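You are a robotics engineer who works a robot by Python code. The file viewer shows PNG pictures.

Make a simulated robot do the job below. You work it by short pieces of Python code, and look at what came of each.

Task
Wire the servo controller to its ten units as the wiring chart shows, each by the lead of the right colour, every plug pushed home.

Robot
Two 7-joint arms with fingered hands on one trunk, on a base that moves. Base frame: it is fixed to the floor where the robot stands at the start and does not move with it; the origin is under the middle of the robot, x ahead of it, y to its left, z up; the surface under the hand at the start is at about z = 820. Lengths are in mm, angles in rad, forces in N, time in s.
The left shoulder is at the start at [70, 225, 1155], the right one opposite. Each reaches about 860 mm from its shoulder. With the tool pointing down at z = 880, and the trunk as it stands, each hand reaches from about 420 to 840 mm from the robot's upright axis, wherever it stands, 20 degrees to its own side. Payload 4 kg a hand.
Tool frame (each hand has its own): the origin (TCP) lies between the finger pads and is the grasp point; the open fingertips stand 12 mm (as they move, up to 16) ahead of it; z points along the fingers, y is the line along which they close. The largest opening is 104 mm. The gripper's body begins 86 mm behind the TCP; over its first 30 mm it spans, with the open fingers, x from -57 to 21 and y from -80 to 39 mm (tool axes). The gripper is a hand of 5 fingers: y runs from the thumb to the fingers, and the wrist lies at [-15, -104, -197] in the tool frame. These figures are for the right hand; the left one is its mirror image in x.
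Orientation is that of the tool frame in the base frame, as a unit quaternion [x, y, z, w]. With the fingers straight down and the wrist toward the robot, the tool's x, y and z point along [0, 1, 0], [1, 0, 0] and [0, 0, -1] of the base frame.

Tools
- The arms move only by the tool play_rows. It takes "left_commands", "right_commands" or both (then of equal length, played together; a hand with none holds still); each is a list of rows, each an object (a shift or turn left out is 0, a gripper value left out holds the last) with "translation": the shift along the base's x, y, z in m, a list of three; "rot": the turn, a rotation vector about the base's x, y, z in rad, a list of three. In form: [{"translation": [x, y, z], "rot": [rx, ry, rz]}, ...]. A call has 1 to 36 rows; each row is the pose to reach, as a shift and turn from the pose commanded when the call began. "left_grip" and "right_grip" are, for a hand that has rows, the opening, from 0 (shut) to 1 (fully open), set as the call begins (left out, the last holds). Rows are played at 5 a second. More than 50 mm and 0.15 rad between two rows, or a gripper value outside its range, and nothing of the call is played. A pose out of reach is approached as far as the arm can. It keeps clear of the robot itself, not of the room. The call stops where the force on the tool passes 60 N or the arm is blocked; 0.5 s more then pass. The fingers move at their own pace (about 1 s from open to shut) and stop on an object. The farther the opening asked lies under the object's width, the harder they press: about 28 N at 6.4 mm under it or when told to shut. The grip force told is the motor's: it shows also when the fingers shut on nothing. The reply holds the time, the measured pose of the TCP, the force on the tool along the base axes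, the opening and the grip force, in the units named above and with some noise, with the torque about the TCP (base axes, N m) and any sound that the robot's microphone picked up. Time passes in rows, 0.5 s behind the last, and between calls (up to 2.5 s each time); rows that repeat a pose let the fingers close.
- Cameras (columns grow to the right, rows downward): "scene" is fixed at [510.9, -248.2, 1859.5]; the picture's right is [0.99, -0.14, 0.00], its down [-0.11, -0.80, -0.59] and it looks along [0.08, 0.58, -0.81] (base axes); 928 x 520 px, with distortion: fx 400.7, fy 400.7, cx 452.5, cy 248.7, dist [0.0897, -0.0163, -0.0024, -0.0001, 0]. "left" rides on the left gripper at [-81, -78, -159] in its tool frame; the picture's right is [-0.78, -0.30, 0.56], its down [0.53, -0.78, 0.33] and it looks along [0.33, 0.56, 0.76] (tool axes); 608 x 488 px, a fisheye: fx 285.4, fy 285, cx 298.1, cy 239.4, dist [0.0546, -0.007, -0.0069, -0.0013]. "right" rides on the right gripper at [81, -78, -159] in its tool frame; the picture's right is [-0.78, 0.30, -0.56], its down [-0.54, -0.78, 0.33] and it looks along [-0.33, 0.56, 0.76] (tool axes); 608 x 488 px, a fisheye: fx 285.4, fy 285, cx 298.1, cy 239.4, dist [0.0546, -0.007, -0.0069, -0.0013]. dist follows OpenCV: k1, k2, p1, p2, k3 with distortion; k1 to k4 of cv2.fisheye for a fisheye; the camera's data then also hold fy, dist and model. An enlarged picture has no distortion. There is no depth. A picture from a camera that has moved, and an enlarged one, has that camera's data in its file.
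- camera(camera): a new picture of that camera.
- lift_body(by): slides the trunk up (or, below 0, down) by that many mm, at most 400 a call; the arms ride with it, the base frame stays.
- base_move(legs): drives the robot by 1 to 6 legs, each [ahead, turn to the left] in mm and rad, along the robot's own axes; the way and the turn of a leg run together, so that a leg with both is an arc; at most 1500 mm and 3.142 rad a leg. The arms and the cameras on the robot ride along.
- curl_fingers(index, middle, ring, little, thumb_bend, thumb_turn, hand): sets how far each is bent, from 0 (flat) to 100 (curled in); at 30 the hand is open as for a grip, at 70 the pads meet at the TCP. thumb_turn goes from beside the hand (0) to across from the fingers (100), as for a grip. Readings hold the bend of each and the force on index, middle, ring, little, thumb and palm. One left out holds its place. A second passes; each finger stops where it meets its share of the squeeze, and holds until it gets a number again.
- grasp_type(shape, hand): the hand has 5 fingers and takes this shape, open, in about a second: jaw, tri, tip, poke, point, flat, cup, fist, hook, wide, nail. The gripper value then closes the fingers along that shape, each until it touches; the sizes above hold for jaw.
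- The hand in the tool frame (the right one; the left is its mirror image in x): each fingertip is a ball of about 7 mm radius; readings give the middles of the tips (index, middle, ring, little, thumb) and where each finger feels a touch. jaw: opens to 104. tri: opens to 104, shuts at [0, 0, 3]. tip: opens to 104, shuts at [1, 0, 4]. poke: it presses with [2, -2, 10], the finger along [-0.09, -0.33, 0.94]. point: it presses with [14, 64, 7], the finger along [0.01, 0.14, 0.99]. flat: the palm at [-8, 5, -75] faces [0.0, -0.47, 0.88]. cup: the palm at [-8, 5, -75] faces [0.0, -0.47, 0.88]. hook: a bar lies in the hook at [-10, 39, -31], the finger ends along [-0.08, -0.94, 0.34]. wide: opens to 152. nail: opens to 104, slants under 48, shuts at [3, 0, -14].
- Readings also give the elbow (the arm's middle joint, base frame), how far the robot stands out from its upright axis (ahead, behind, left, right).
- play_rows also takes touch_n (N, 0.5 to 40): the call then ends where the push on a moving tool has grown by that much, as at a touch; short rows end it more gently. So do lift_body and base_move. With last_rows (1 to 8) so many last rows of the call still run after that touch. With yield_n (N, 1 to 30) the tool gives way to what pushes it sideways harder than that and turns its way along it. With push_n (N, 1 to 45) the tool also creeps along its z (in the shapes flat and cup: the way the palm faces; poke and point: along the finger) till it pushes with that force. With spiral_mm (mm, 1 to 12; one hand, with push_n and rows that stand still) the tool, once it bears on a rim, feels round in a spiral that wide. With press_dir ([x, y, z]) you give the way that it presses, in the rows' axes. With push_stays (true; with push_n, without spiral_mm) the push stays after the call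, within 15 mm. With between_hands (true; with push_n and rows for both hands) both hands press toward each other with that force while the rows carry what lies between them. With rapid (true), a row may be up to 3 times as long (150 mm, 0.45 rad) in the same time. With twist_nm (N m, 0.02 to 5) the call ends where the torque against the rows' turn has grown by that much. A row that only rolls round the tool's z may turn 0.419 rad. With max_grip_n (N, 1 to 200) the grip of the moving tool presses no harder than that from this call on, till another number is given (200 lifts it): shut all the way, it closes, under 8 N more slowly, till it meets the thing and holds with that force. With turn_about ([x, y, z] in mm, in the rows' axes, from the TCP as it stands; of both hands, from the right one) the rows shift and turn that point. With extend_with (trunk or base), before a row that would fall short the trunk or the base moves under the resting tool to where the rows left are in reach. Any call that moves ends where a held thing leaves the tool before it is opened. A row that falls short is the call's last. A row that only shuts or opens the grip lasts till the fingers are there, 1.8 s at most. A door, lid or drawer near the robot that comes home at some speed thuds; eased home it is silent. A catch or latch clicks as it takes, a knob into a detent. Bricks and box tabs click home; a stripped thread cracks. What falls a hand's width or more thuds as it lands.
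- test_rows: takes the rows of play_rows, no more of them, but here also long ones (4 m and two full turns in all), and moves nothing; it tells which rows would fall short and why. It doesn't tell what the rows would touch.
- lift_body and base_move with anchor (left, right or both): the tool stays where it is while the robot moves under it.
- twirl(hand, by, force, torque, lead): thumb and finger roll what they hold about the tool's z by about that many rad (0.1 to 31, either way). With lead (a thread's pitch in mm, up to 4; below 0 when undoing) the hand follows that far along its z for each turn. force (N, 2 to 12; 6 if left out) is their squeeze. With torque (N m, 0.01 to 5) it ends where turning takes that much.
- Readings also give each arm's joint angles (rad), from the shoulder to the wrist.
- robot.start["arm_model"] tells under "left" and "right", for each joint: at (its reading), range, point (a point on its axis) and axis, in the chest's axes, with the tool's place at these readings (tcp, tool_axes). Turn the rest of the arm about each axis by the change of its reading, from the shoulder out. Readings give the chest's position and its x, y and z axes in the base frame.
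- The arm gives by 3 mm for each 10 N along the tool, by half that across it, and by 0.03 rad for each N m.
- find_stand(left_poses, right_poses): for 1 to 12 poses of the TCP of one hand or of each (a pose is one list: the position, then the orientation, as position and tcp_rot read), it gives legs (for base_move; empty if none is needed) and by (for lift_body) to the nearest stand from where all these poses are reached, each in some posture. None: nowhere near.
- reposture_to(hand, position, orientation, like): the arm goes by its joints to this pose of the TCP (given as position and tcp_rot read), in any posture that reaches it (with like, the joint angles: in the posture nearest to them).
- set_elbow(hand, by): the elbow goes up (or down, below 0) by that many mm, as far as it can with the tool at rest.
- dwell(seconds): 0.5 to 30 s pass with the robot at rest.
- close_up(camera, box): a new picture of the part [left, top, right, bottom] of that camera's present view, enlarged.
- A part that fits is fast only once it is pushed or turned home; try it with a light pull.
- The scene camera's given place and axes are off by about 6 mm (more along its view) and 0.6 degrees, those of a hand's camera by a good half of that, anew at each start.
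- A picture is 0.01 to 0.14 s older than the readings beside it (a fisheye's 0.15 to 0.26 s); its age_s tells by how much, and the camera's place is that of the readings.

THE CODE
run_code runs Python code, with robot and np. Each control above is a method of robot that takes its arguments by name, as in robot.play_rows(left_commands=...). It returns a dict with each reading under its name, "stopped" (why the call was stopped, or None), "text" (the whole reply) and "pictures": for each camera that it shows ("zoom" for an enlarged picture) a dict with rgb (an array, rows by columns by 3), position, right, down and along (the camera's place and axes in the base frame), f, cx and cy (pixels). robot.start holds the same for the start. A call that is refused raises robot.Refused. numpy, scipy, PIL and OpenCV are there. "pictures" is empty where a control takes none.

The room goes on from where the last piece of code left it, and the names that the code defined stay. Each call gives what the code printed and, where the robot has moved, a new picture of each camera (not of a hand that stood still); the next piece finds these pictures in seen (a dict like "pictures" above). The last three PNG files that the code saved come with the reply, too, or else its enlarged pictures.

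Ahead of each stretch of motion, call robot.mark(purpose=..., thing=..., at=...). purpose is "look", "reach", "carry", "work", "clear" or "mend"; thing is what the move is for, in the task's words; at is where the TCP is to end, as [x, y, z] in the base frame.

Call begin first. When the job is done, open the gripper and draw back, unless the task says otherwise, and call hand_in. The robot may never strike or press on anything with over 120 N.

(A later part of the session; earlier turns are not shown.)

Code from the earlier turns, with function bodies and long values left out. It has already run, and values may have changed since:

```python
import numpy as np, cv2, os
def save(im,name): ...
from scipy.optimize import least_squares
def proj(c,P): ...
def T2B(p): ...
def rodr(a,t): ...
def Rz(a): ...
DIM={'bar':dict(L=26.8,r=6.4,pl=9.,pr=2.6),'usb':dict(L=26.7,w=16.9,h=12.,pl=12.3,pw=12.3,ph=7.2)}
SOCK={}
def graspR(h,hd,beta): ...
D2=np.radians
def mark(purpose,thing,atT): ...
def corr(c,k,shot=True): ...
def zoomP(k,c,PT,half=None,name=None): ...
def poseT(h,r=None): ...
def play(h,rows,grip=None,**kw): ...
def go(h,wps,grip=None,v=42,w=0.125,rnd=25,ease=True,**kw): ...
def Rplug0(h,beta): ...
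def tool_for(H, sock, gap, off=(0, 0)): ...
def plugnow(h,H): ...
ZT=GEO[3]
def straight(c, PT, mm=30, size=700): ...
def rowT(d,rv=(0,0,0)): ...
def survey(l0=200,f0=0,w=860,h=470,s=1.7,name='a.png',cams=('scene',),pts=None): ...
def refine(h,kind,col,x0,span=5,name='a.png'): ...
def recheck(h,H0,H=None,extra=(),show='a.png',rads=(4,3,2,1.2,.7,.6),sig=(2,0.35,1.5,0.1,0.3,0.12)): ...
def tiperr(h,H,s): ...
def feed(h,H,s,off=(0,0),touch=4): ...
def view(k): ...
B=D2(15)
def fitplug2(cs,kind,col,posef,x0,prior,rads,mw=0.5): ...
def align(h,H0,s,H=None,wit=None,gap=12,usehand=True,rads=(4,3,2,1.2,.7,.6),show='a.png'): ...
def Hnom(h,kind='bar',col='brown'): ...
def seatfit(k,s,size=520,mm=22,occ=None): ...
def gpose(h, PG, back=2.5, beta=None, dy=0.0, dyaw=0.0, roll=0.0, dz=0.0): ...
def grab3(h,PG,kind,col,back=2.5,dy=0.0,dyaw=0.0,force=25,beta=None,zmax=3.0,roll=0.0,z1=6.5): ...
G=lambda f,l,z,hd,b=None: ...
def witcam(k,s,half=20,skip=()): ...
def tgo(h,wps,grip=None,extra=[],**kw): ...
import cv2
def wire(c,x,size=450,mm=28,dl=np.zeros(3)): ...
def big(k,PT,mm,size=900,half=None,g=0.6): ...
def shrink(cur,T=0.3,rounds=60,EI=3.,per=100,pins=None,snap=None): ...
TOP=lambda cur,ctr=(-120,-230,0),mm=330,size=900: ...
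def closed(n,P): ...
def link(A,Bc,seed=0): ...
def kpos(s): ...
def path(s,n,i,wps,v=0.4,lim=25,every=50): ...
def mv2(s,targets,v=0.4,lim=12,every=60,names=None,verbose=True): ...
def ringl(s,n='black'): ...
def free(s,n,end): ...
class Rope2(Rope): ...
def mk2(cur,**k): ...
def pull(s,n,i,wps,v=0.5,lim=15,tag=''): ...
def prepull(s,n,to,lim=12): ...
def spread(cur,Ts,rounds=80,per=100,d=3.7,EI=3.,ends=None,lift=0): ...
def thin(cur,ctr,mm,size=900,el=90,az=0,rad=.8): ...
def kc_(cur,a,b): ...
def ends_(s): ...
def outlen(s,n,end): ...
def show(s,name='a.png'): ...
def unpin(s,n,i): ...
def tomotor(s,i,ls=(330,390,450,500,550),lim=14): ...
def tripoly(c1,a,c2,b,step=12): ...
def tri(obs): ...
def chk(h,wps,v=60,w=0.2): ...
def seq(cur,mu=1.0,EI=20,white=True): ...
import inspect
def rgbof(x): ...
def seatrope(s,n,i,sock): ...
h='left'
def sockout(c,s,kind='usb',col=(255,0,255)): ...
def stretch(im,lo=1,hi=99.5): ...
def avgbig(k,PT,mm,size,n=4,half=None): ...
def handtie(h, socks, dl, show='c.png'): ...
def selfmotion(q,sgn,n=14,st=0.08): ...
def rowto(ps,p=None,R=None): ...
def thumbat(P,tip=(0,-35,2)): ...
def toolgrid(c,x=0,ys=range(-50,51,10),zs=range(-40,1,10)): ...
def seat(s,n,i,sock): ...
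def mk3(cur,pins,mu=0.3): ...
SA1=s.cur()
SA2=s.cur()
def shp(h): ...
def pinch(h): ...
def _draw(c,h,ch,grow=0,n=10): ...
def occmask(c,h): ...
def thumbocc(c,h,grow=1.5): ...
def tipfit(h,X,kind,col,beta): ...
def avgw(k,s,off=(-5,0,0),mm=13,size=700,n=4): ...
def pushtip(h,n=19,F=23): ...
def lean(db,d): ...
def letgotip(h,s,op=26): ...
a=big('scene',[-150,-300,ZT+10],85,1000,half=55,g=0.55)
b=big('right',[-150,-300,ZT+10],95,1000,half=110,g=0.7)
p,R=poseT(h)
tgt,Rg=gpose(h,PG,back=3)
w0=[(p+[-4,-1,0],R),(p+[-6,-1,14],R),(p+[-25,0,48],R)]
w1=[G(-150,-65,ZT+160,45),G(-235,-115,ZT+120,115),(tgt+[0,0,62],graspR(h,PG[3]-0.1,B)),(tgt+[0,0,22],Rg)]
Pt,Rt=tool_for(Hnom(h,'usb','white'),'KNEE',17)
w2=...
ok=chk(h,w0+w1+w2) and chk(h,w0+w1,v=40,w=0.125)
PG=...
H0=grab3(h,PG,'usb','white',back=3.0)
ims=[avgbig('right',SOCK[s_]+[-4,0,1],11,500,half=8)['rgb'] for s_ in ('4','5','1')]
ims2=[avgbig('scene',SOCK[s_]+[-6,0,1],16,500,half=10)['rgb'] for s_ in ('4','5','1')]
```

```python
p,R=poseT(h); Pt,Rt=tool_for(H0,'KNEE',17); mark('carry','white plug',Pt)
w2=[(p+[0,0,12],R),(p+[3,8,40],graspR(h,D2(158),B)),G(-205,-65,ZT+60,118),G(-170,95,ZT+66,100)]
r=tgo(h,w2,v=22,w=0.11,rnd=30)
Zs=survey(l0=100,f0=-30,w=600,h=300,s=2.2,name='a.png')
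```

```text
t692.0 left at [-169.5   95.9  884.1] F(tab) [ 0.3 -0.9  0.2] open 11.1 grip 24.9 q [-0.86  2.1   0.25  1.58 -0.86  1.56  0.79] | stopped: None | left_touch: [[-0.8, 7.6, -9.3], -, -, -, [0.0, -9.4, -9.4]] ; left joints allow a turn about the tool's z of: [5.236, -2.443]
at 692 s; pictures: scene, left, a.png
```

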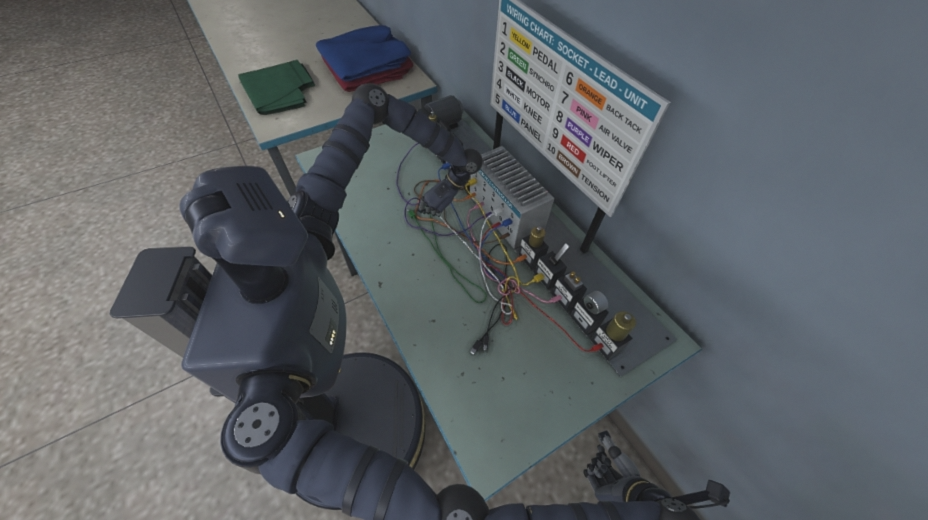

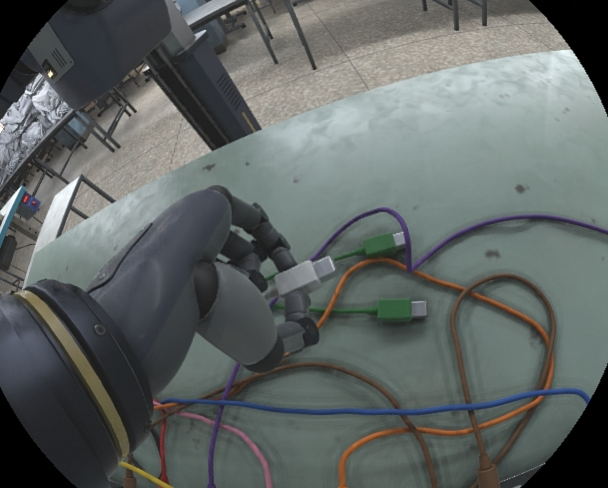

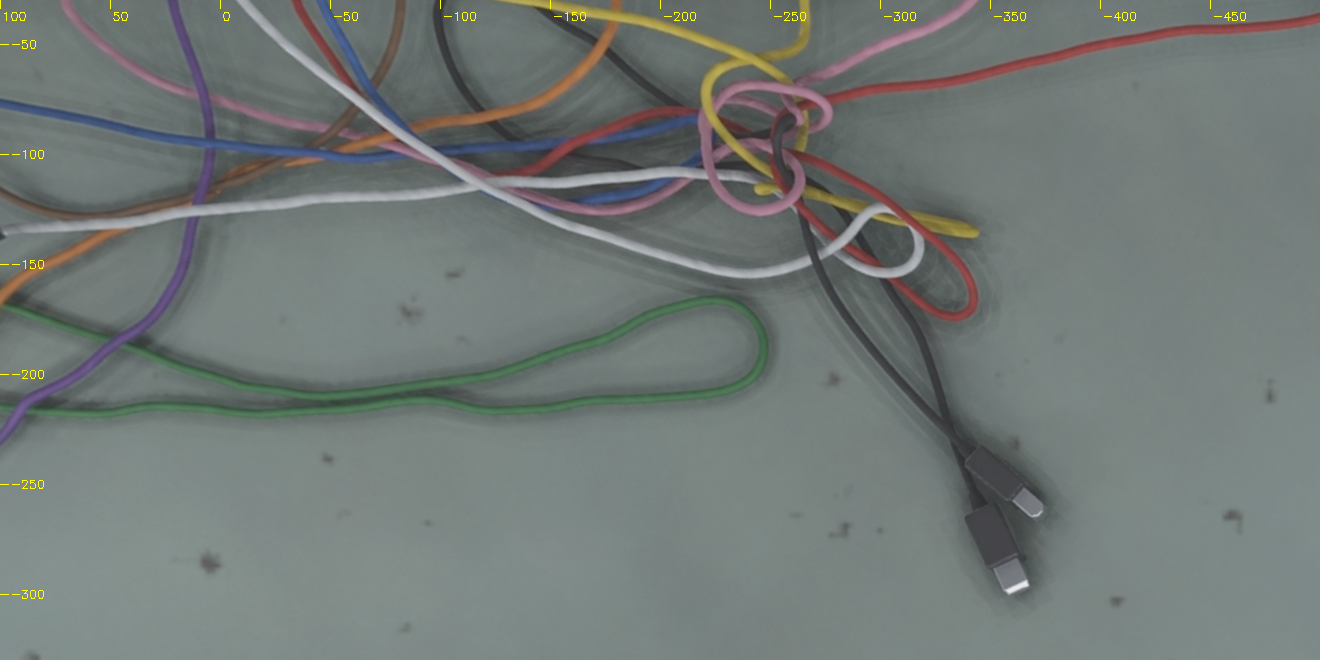

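```python
w2=[G(-135,250,ZT+58,93),G(-108,375,ZT+50,88)]
r=tgo(h,w2,v=14,w=0.08,rnd=30,touch_n=7,ease=False)
H=recheck(h,H0,show='b.png')
Zs=survey(l0=100,f0=-30,w=600,h=300,s=2.2,name='a.png')
```

```text
t703.9 left at [-108.   372.6  869.4] F(tab) [ 0.4 -1.7 -0.1] open 10.7 grip 24.7 q [-1.18  2.06 -0.02  0.74 -0.82  1.58 -0.22] | stopped: None | left_touch: [[-0.7, 8.3, -8.9], -, -, -, [-2.0, -8.6, -9.2]] ; left joints allow a turn about the tool's z of: [4.887, 0.0]
in hand: centre [ -8.32  -0.97 -11.73] pinch in plug [-4.4 -0.8  1.4] yaw pitch roll [ 2.5 -1.8 -0.2] sd [0.22 0.32 0.56] [0.8 1.3 4.9]
at 704 s; pictures: scene, left, b.png, a.png
```

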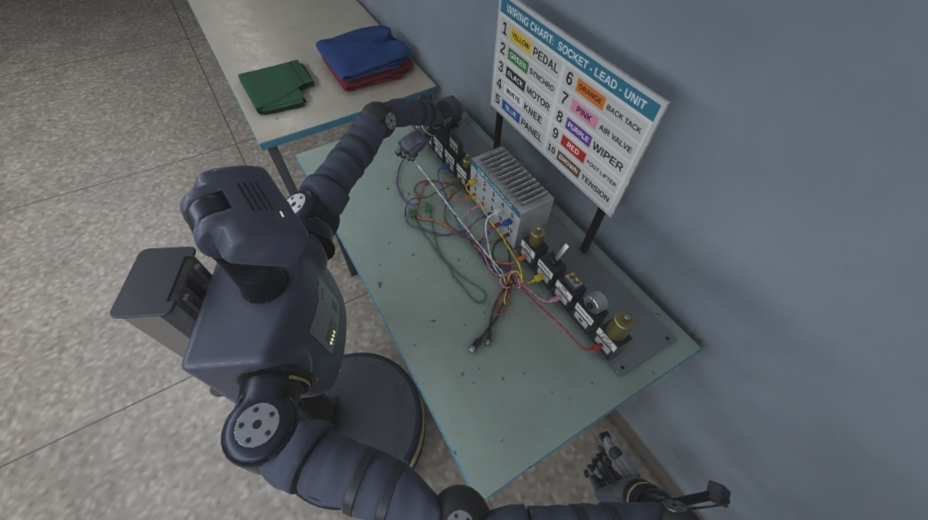

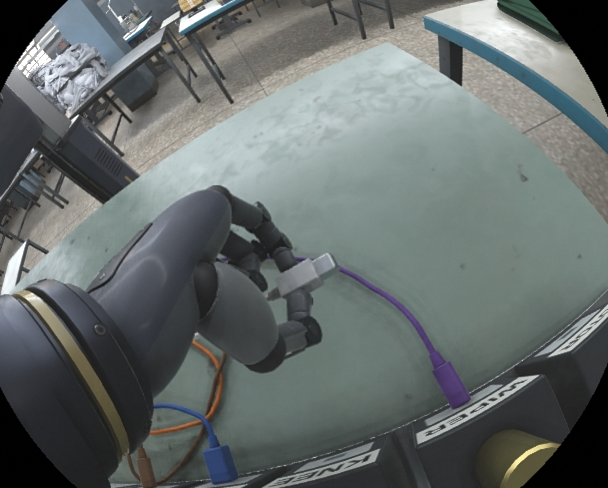

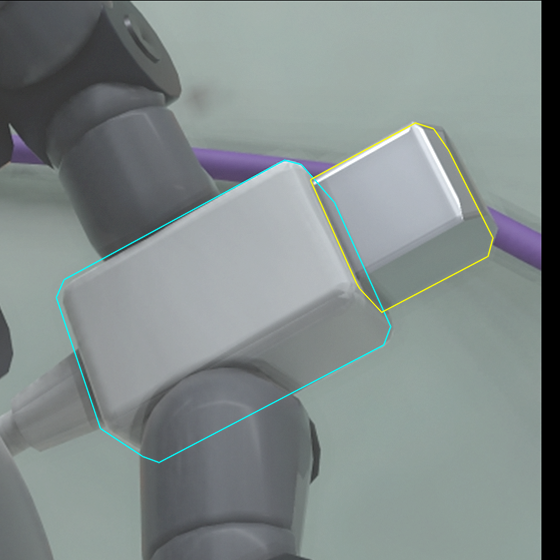

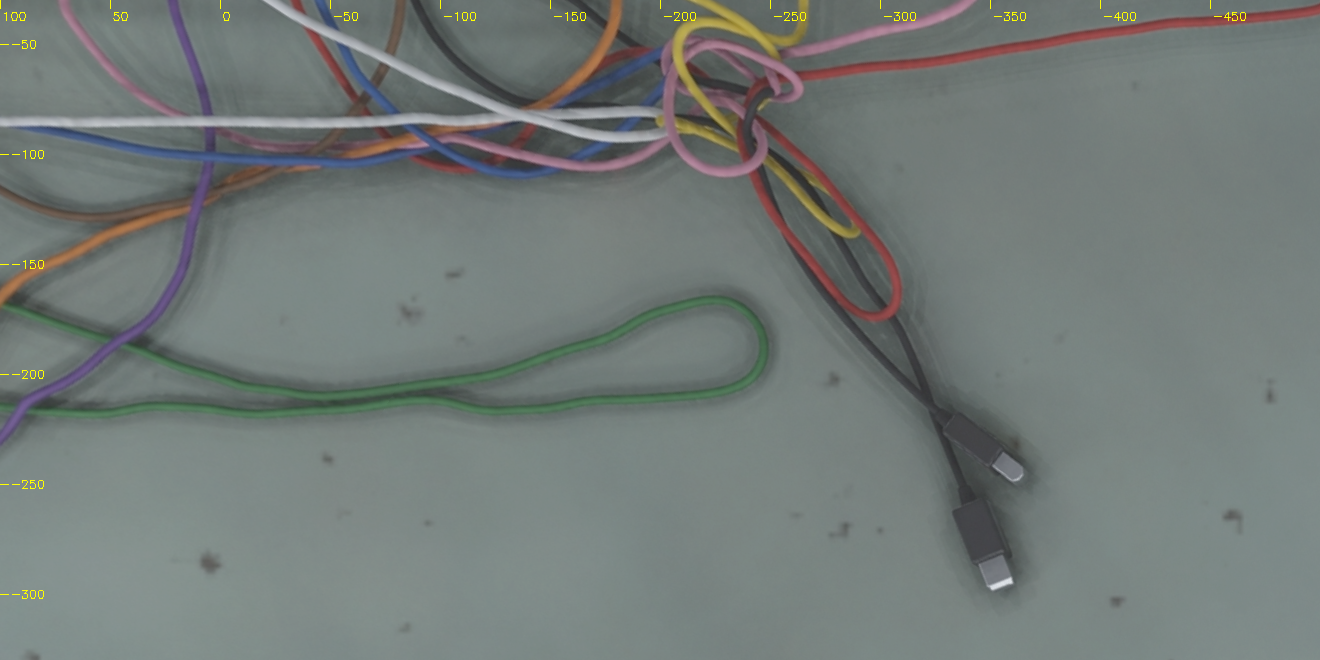

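```python
Pt,Rt=tool_for(H0,'KNEE',17)
for w2 in ([G(-105,400,ZT+48,72),G(-78,380,ZT+36,28),(Pt,Rt)],[G(-115,398,ZT+52,65),G(-82,378,ZT+38,25),(Pt,Rt)],[G(-80,362,ZT+38,35),(Pt,Rt)]):
    print(chk(h,w2,v=20,w=0.11),chk(h,w2+[(Pt+[55,0,0],Rt)]))
```

```text
True True
True True
True True
at 704 s; pictures: scene
```

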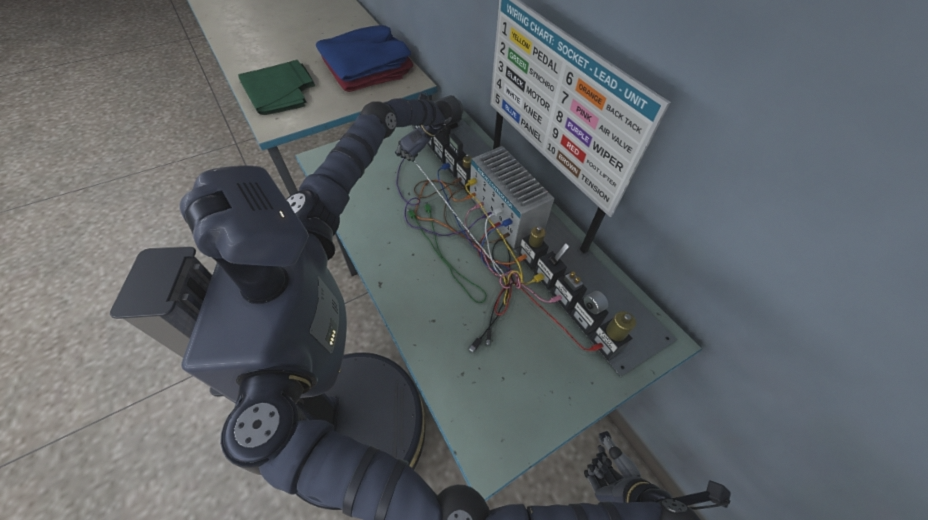

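```python
w2=[G(-105,402,ZT+48,72),G(-78,374,ZT+36,28),(Pt,Rt)]
r=tgo(h,w2,v=14,w=0.11,rnd=15)
H=recheck(h,H0,show='b.png'); H=align(h,H0,'KNEE',H,gap=17)
```

```text
t707.7 left at [-46.1 353.  842.4] F(tab) [-0.3 -0.5  0.1] open 10.6 grip 24.9 q [-0.64  2.13 -0.56  1.48 -1.78  0.6  -0.62] | stopped: None | left_touch: [[-2.3, 8.2, -8.8], -, -, -, [-2.0, -9.5, -9.3]] ; left joints allow a turn about the tool's z of: [0.698, -1.222]
in hand: centre [ -8.04  -0.94 -10.6 ] pinch in plug [-4.5 -0.4  2.5] yaw pitch roll [ 3.6 -1.3  6.3] sd [0.33 0.31 0.71] [1.3 2.1 3.6]
witness: 2 sockets, shift 0.42
in hand [ -8.4  -1.  -11.1] ypr [ 2.  -3.1  6.3] delta [-0.4  0.2  0.6] sd [1.3 1.7 3.4] [0.2 1.  0.7]
tip depth -17.3 left 0.1 up 0.9 | yaw 0.4 pitch 2.7 roll 6.6
at 708 s; pictures: scene, left, b.png, a.png
```

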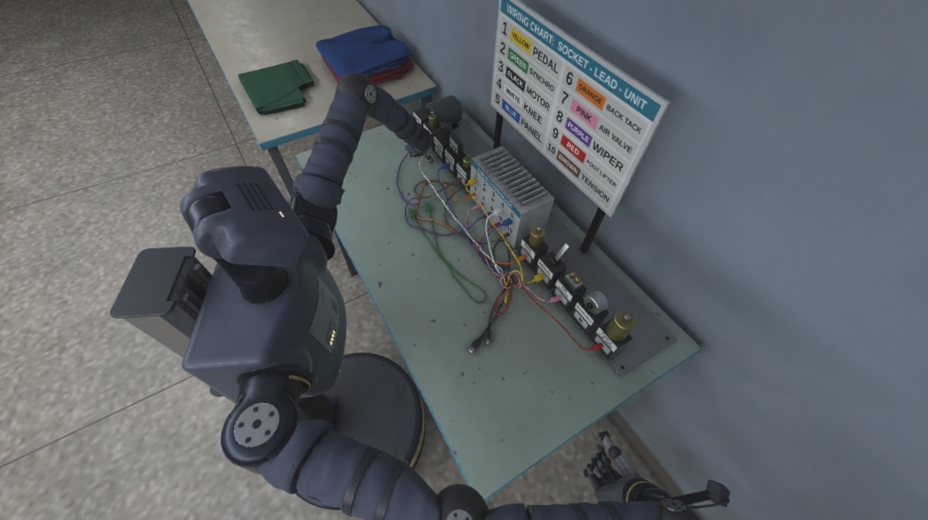

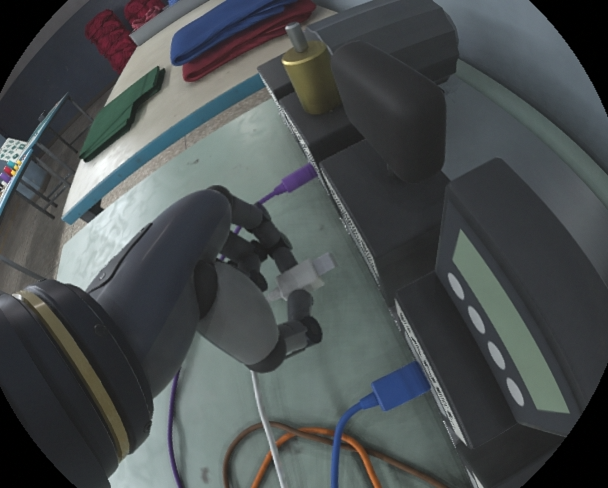

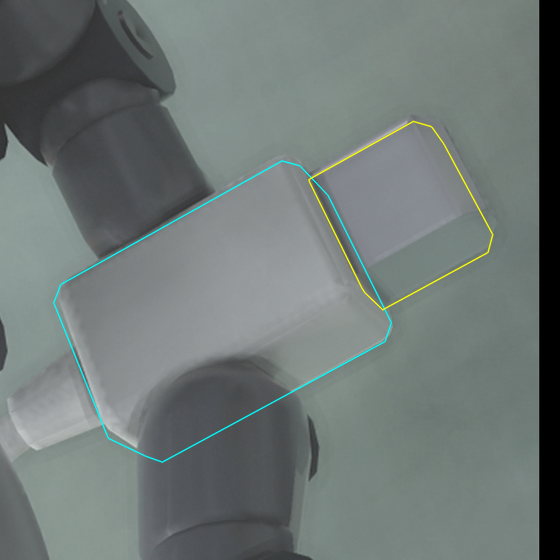

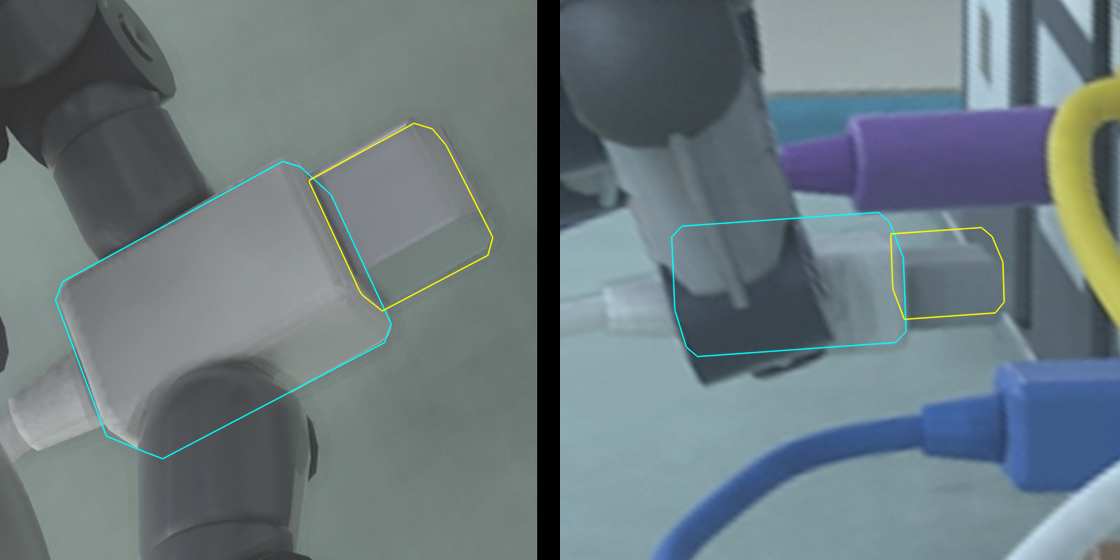

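```python
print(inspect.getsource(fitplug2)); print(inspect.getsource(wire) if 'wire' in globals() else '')
def avgshot(k,PT,half,n=4,wit=None):
    cs=[(witcam(k,wit,half=half)[0] if wit else corr(zoomP(k,view(k),PT,half),k)) for _ in range(n)]
    c=cs[0]
    if not wit: c['rgb']=np.mean([x['rgb'] for x in cs],0).astype(np.uint8)
    return c
p,R=poseT(h); ctr=p+R@H0['c']
cW=straight(witcam('right','KNEE',half=14)[0],ctr+[8,0,0],26,800); cW['rgb']=stretch(cW['rgb']).copy()
cHh=straight(avgshot(h,ctr,44),ctr+[6,0,0],26,800); cHh['rgb']=stretch(cHh['rgb']).copy()
save(np.hstack([cHh['rgb'],cW['rgb']]),'a.png')
```

```text
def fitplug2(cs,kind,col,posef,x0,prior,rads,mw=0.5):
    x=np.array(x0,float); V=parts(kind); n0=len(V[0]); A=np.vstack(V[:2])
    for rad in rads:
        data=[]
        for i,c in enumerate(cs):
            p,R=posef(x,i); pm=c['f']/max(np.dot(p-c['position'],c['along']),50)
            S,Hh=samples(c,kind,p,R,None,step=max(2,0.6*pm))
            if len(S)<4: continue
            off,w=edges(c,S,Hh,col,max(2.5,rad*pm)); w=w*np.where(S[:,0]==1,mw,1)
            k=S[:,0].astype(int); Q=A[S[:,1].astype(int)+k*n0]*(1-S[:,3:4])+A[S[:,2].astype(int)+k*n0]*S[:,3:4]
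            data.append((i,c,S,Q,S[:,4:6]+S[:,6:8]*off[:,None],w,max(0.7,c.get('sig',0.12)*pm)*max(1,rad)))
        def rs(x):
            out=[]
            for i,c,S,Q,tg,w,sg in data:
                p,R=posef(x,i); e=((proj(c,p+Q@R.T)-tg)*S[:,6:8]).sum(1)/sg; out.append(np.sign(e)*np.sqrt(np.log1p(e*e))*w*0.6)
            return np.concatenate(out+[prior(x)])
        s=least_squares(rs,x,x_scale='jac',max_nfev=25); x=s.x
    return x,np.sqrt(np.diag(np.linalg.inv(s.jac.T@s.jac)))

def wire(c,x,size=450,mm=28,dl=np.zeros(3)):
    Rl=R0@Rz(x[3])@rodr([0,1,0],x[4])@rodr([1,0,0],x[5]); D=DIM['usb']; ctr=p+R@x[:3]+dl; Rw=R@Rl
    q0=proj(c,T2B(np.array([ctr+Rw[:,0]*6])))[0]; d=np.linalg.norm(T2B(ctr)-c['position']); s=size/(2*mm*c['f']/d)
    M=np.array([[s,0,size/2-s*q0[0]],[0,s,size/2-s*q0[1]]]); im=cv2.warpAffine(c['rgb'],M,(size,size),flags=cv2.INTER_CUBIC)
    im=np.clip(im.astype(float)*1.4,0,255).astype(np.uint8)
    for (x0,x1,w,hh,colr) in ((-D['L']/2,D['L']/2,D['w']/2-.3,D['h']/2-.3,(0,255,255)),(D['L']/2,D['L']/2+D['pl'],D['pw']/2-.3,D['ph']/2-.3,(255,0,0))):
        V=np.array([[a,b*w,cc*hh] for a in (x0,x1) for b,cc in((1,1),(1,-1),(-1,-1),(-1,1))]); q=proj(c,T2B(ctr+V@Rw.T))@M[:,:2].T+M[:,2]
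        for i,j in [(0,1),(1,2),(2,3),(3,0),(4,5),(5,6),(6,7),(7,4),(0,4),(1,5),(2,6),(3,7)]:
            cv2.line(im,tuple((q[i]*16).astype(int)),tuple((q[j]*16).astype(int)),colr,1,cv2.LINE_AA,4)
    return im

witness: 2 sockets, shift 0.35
at 708 s; pictures: a.png
```

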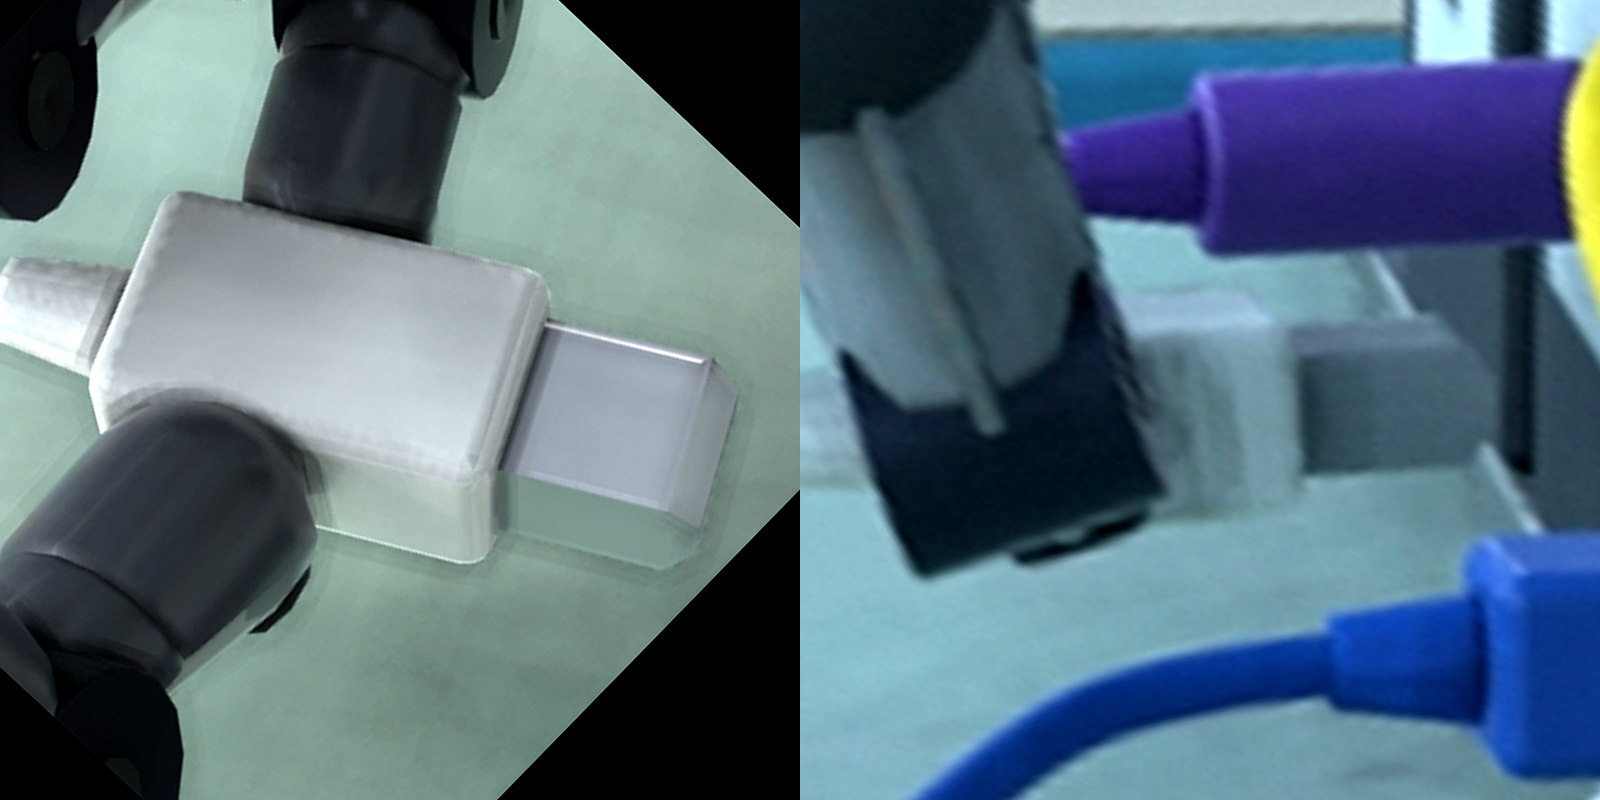

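```python
print(DIM['usb'])
def wire2(c,ctr,Rw):
    D=DIM['usb']; im=c['rgb'].copy()
    for (x0,x1,w,hh,colr) in ((-D['L']/2,D['L']/2,D['w']/2-.3,D['h']/2-.3,(0,255,255)),(D['L']/2,D['L']/2+D['pl']-2,D['pw']/2-.1,D['ph']/2-.1,(255,0,0))):
        V=np.array([[a,b*w,cc*hh] for a in (x0,x1) for b,cc in((1,1),(1,-1),(-1,-1),(-1,1))]); q=proj(c,T2B(ctr+V@Rw.T))
        for i,j in [(0,1),(1,2),(2,3),(3,0),(4,5),(5,6),(6,7),(7,4),(0,4),(1,5),(2,6),(3,7)]:
            cv2.line(im,tuple((q[i]*16).astype(int)),tuple((q[j]*16).astype(int)),colr,1,cv2.LINE_AA,4)
    return im
def manfit(h,H0,obs,s,sg=(2,0.5,1.5,0.1,0.3,0.12,1.5,1,1.5),ref=None):
    D=DIM['usb']; p,R=poseT(h); R0=Rplug0(h,H0['beta']); L=D['L']/2
    def edge(n):
        part,a=n.split(':'); w,hh=(D['w']/2-.35,D['h']/2-.35) if part=='b' else (D['pw']/2-.1,D['ph']/2-.1)
        if a in('LT','RT','LB','RB'): y=w*(1 if a[0]=='L' else -1); z=hh*(1 if a[1]=='T' else -1); return np.array([[0,y,z],[L,y,z]])
        x=(L-.35)*(1 if a[0]=='F' else -1)
        return np.array([[x,-w,hh],[x,w,hh]]) if a[1]=='t' else np.array([[x,w*(1 if a[1]=='l' else -1),-hh],[x,w*(1 if a[1]=='l' else -1),hh]])
    loc=lambda x:(x[:3],R0@Rz(x[3])@rodr([0,1,0],x[4])@rodr([1,0,0],x[5]))
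    def ps(x,c): c_,Rl=loc(x); return p+R@c_+(x[6:9] if c['cam']!=h else 0),R@Rl
    ref=np.r_[H0['x'][:6],0,0,0] if ref is None else ref
    def res(x,raw=False):
        o=[]
        for c,d in obs:
            ctr,Rw=ps(x,c); pm=c['f']/np.linalg.norm(T2B(ctr)-c['position'])
            for n,pts in d.items():
                q=proj(c,T2B(ctr+edge(n)@Rw.T)); t=(q[1]-q[0])/np.linalg.norm(q[1]-q[0]); o+=[(t[0]*(u[1]-q[0][1])-t[1]*(u[0]-q[0][0]))/pm for u in pts]
        return np.array(o) if raw else np.r_[np.array(o)/0.2,(x-ref)/np.array(sg)]
    S=least_squares(res,ref,x_scale='jac'); x=S.x; c_,Rl=loc(x); H2=dict(x=x[:6],c=c_+R.T@x[6:9],R=Rl,kind='usb',col=H0['col'],beta=H0['beta'],delta=x[6:9])
    print('in hand',c_.round(1),'ypr',np.degrees(x[3:6]).round(1),'delta',x[6:9].round(1),'res',res(x,True).round(1)); tiperr(h,H2,s)
    save(np.hstack([wire2(c,*ps(x,c)) for c,_ in obs]),'a.png'); return H2
obs=[(cHh,{'s:LT':[(560,321),(700,354)],'s:RT':[(515,473),(660,508)],'s:RB':[(510,533),(650,568)],'b:LT':[(220,196),(500,259)],'b:RB':[(330,528),(460,561)],'b:Rt':[(150,228),(105,330)]}),
     (cW,{'s:RB':[(510,475),(660,466)],'s:RT':[(510,352),(650,344)],'s:LT':[(500,325),(620,316)],'b:Fr':[(499,420)],'b:RB':[(390,518),(470,512)]})]
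H=manfit(h,H0,obs,'KNEE')
```

```text
{'L': 26.7, 'w': 16.9, 'h': 12.0, 'pl': 12.3, 'pw': 12.3, 'ph': 7.2}
in hand [ -8.3  -0.6 -10.6] ypr [ 3.6 -3.6 -2. ] delta [-0.2 -0.3 -0.8] res [ 0.1  0.2 -0.3 -0.3  0.2  0.2  0.1 -0.  -0.1 -0.1  0.1 -0.   0.5  0.7 -0.6 -0.3 -0.3 -0.2 -0.   0.1  0.1]
tip depth -17.2 left 0.8 up -0.7 | yaw 2.0 pitch 3.3 roll -1.7
at 708 s; pictures: a.png
```

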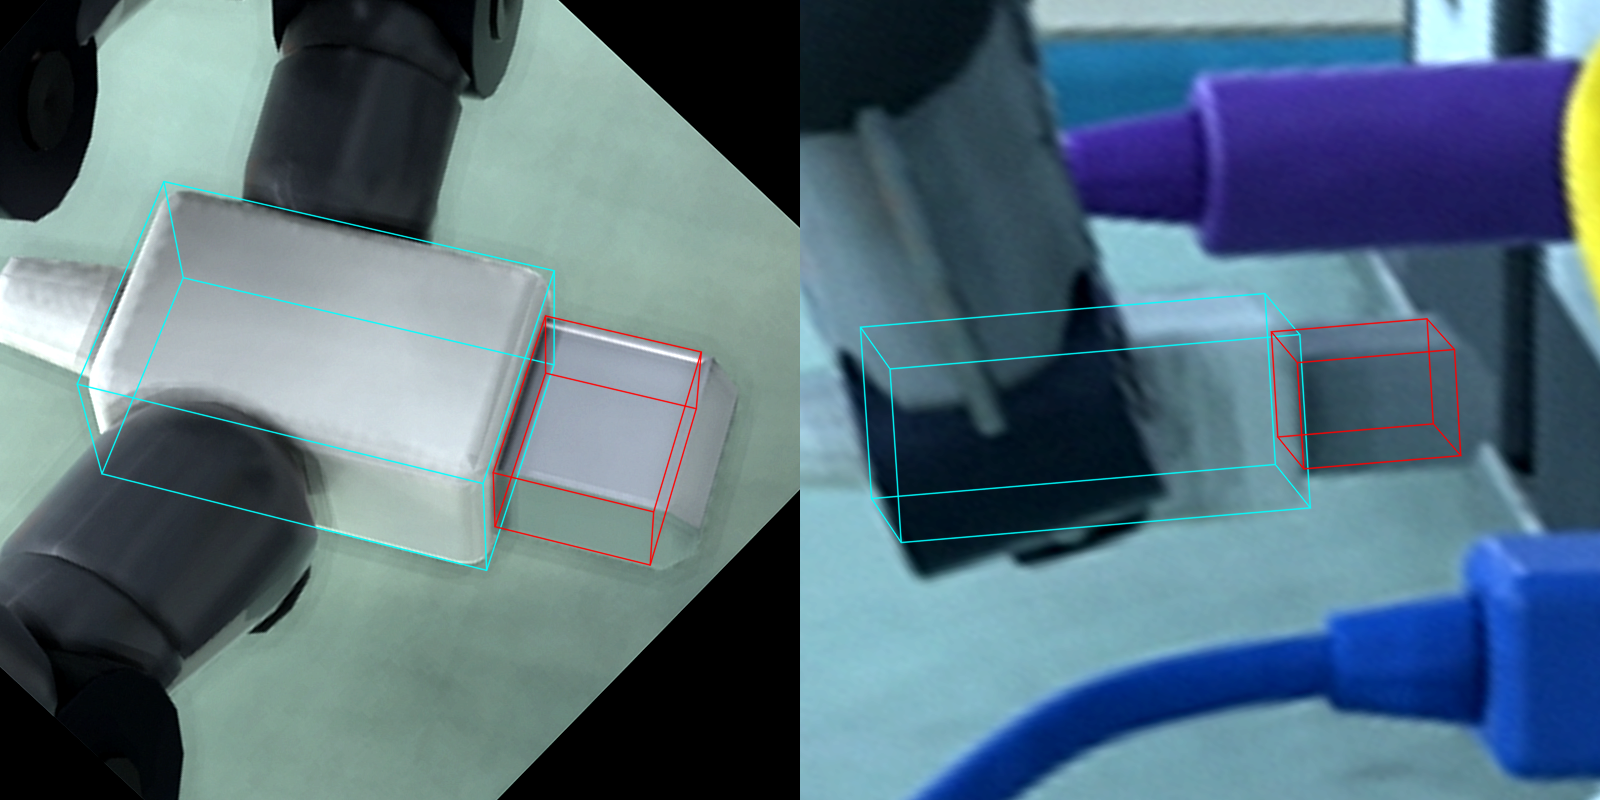

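```python
o=handtie(h,['PANEL','WIPER'],H['delta'])
H['x'][4]=D2(-3); H['x'][5]=D2(-1.2); H['R']=Rplug0(h,B)@Rz(H['x'][3])@rodr([0,1,0],H['x'][4])@rodr([1,0,0],H['x'][5])
Pt,Rt=tool_for(H,'KNEE',4); r=go(h,[(Pt,Rt)],v=8,w=0.05); tiperr(h,H,'KNEE')
def pairview(h,H,s,k='right',half=14):
    global cW,cHh,cSc
    p,R=poseT(h); ctr=p+R@H['c']; Rw=R@H['R']
    cW=straight(witcam(k,s,half=half)[0],ctr+[12,0,0],26,800); cW['rgb']=stretch(cW['rgb']).copy(); sockout(cW,s)
    cSc=straight(avgshot('scene',ctr+[12,0,0],16),ctr+[12,0,0],26,800); cSc['rgb']=stretch(cSc['rgb']).copy(); sockout(cSc,s)
    save(np.hstack([wire2(cW,ctr,Rw),wire2(cSc,ctr,Rw)]),'a.png')
pairview(h,H,'KNEE')
```

```text
PANEL hand delta [-0.3 -0.  -0.5] sd [0.  0.  0.2]
WIPER hand delta [-0.2  2.3 -0.7] sd [0.1 0.3 0.3]
t708.9 left at [-34.4 354.2 847.3] F(tab) [-0.3 -0.4 -0.1] open 10.6 grip 24.6 q [-0.68  2.12 -0.5   1.42 -1.7   0.63 -0.76] | stopped: None | left_touch: [[-1.2, 7.8, -9.1], -, -, -, [-1.1, -8.8, -9.6]] ; left joints allow a turn about the tool's z of: [2.269, -1.047]
tip depth -5.7 left 0.9 up 2.1 | yaw -0.1 pitch 0.0 roll 0.3
witness: 1 sockets, shift 0.14
at 709 s; pictures: scene, left, c.png, a.png
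```

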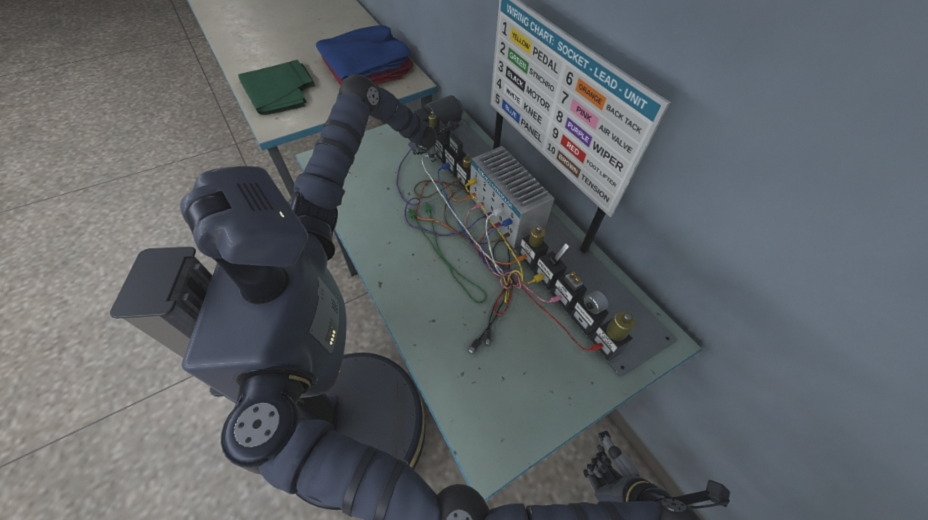

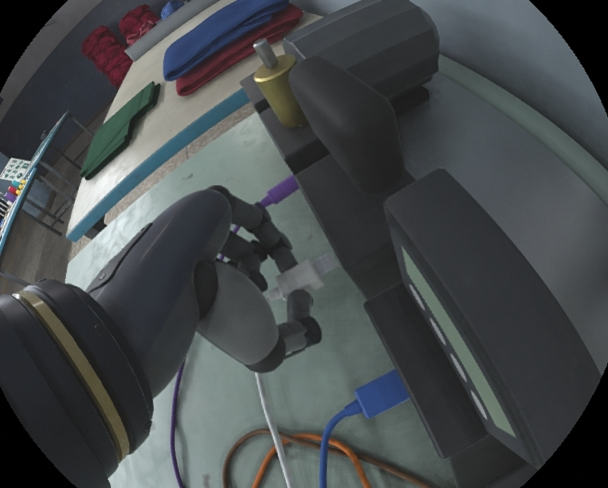

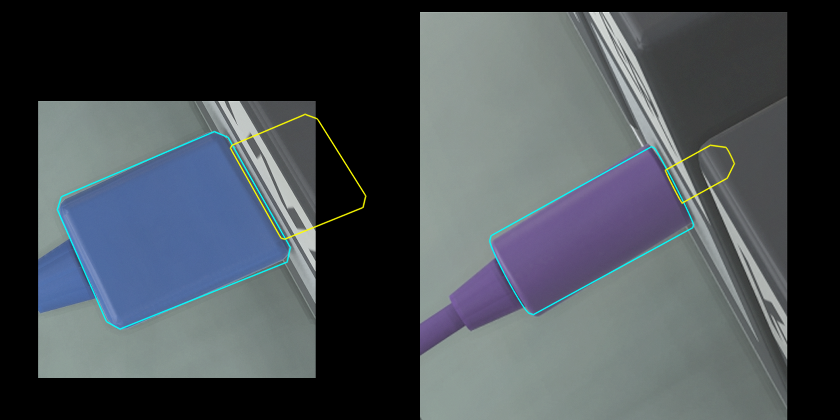

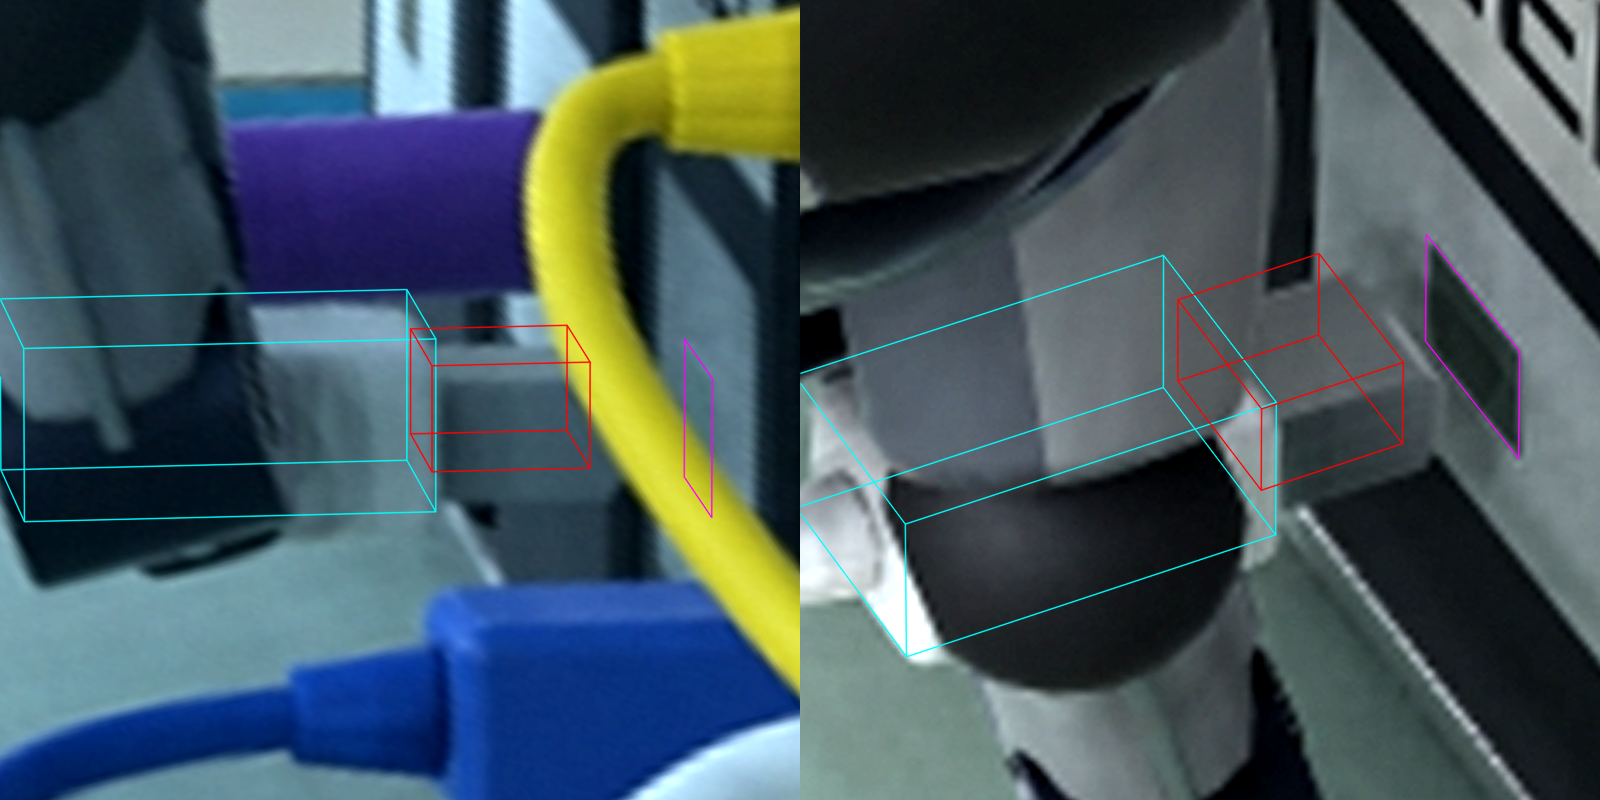

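```python
obs=[(cW,{'s:RB':[(470,504),(580,503)],'s:RT':[(460,378),(570,378)],'s:LT':[(450,348),(540,348)],'b:Fr':[(440,430)]}),
     (cSc,{'s:RB':[(500,503),(615,463)],'s:RT':[(490,415),(600,378)],'s:LT':[(470,295),(515,282)]})]
H=manfit(h,H,obs,'KNEE',sg=(.3,.2,.3,0.02,0.02,0.02,2,2,2))
tip,Rp=plugnow(h,H); e=tip-SOCK['KNEE']
if max(abs(e[1]),abs(e[2]))<2:
    mark('work','white plug into KNEE',tool_for(H,'KNEE',-12.3)[0]); feed(h,H,'KNEE',touch=3)
    a=avgbig('scene',SOCK['KNEE']+[-4,0,0],16,700,half=14); b=avgbig('right',SOCK['KNEE']+[-6,0,0],16,700,half=8); save(np.hstack([a['rgb'],b['rgb']]),'b.png')
```

```text
in hand [ -8.3  -0.7 -10.6] ypr [ 3.5 -2.2 -2. ] delta [ 0.4 -0.8 -1.9] res [ 0.7  0.7 -0.5 -0.5 -0.2 -0.2  0.   0.3  0.  -0.3 -0.4  0.2  0.2]
tip depth -5.1 left 0.4 up 0.5 | yaw -0.1 pitch -0.8 roll -0.5
t711.4 left at [-23.4 352.7 844.9] F(tab) [-0.2 -1.3 -0.4] open 10.6 grip 25.0 q [-0.72  2.12 -0.46  1.39 -1.7   0.64 -0.75] | stopped: stopped in row 9 (left hand): the force on the tool changed by as much as was asked; the commanded pose now lies on the row's line, as far along as the tool got | left_touch: [[-0.6, 8.4, -9.7], -, -, -, [-1.0, -9.7, -10.0]] ; left joints allow a turn about the tool's z of: [2.094, -0.873] ; stopped in row 9 (left hand): the force on the tool changed by as much as was asked; the commanded pose now lies on the row's line, as far along as the tool got
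tip depth 5.8 left -1.0 up -1.5 | yaw 0.0 pitch -0.1 roll -0.2
at 711 s; pictures: scene, left, a.png, b.png
```

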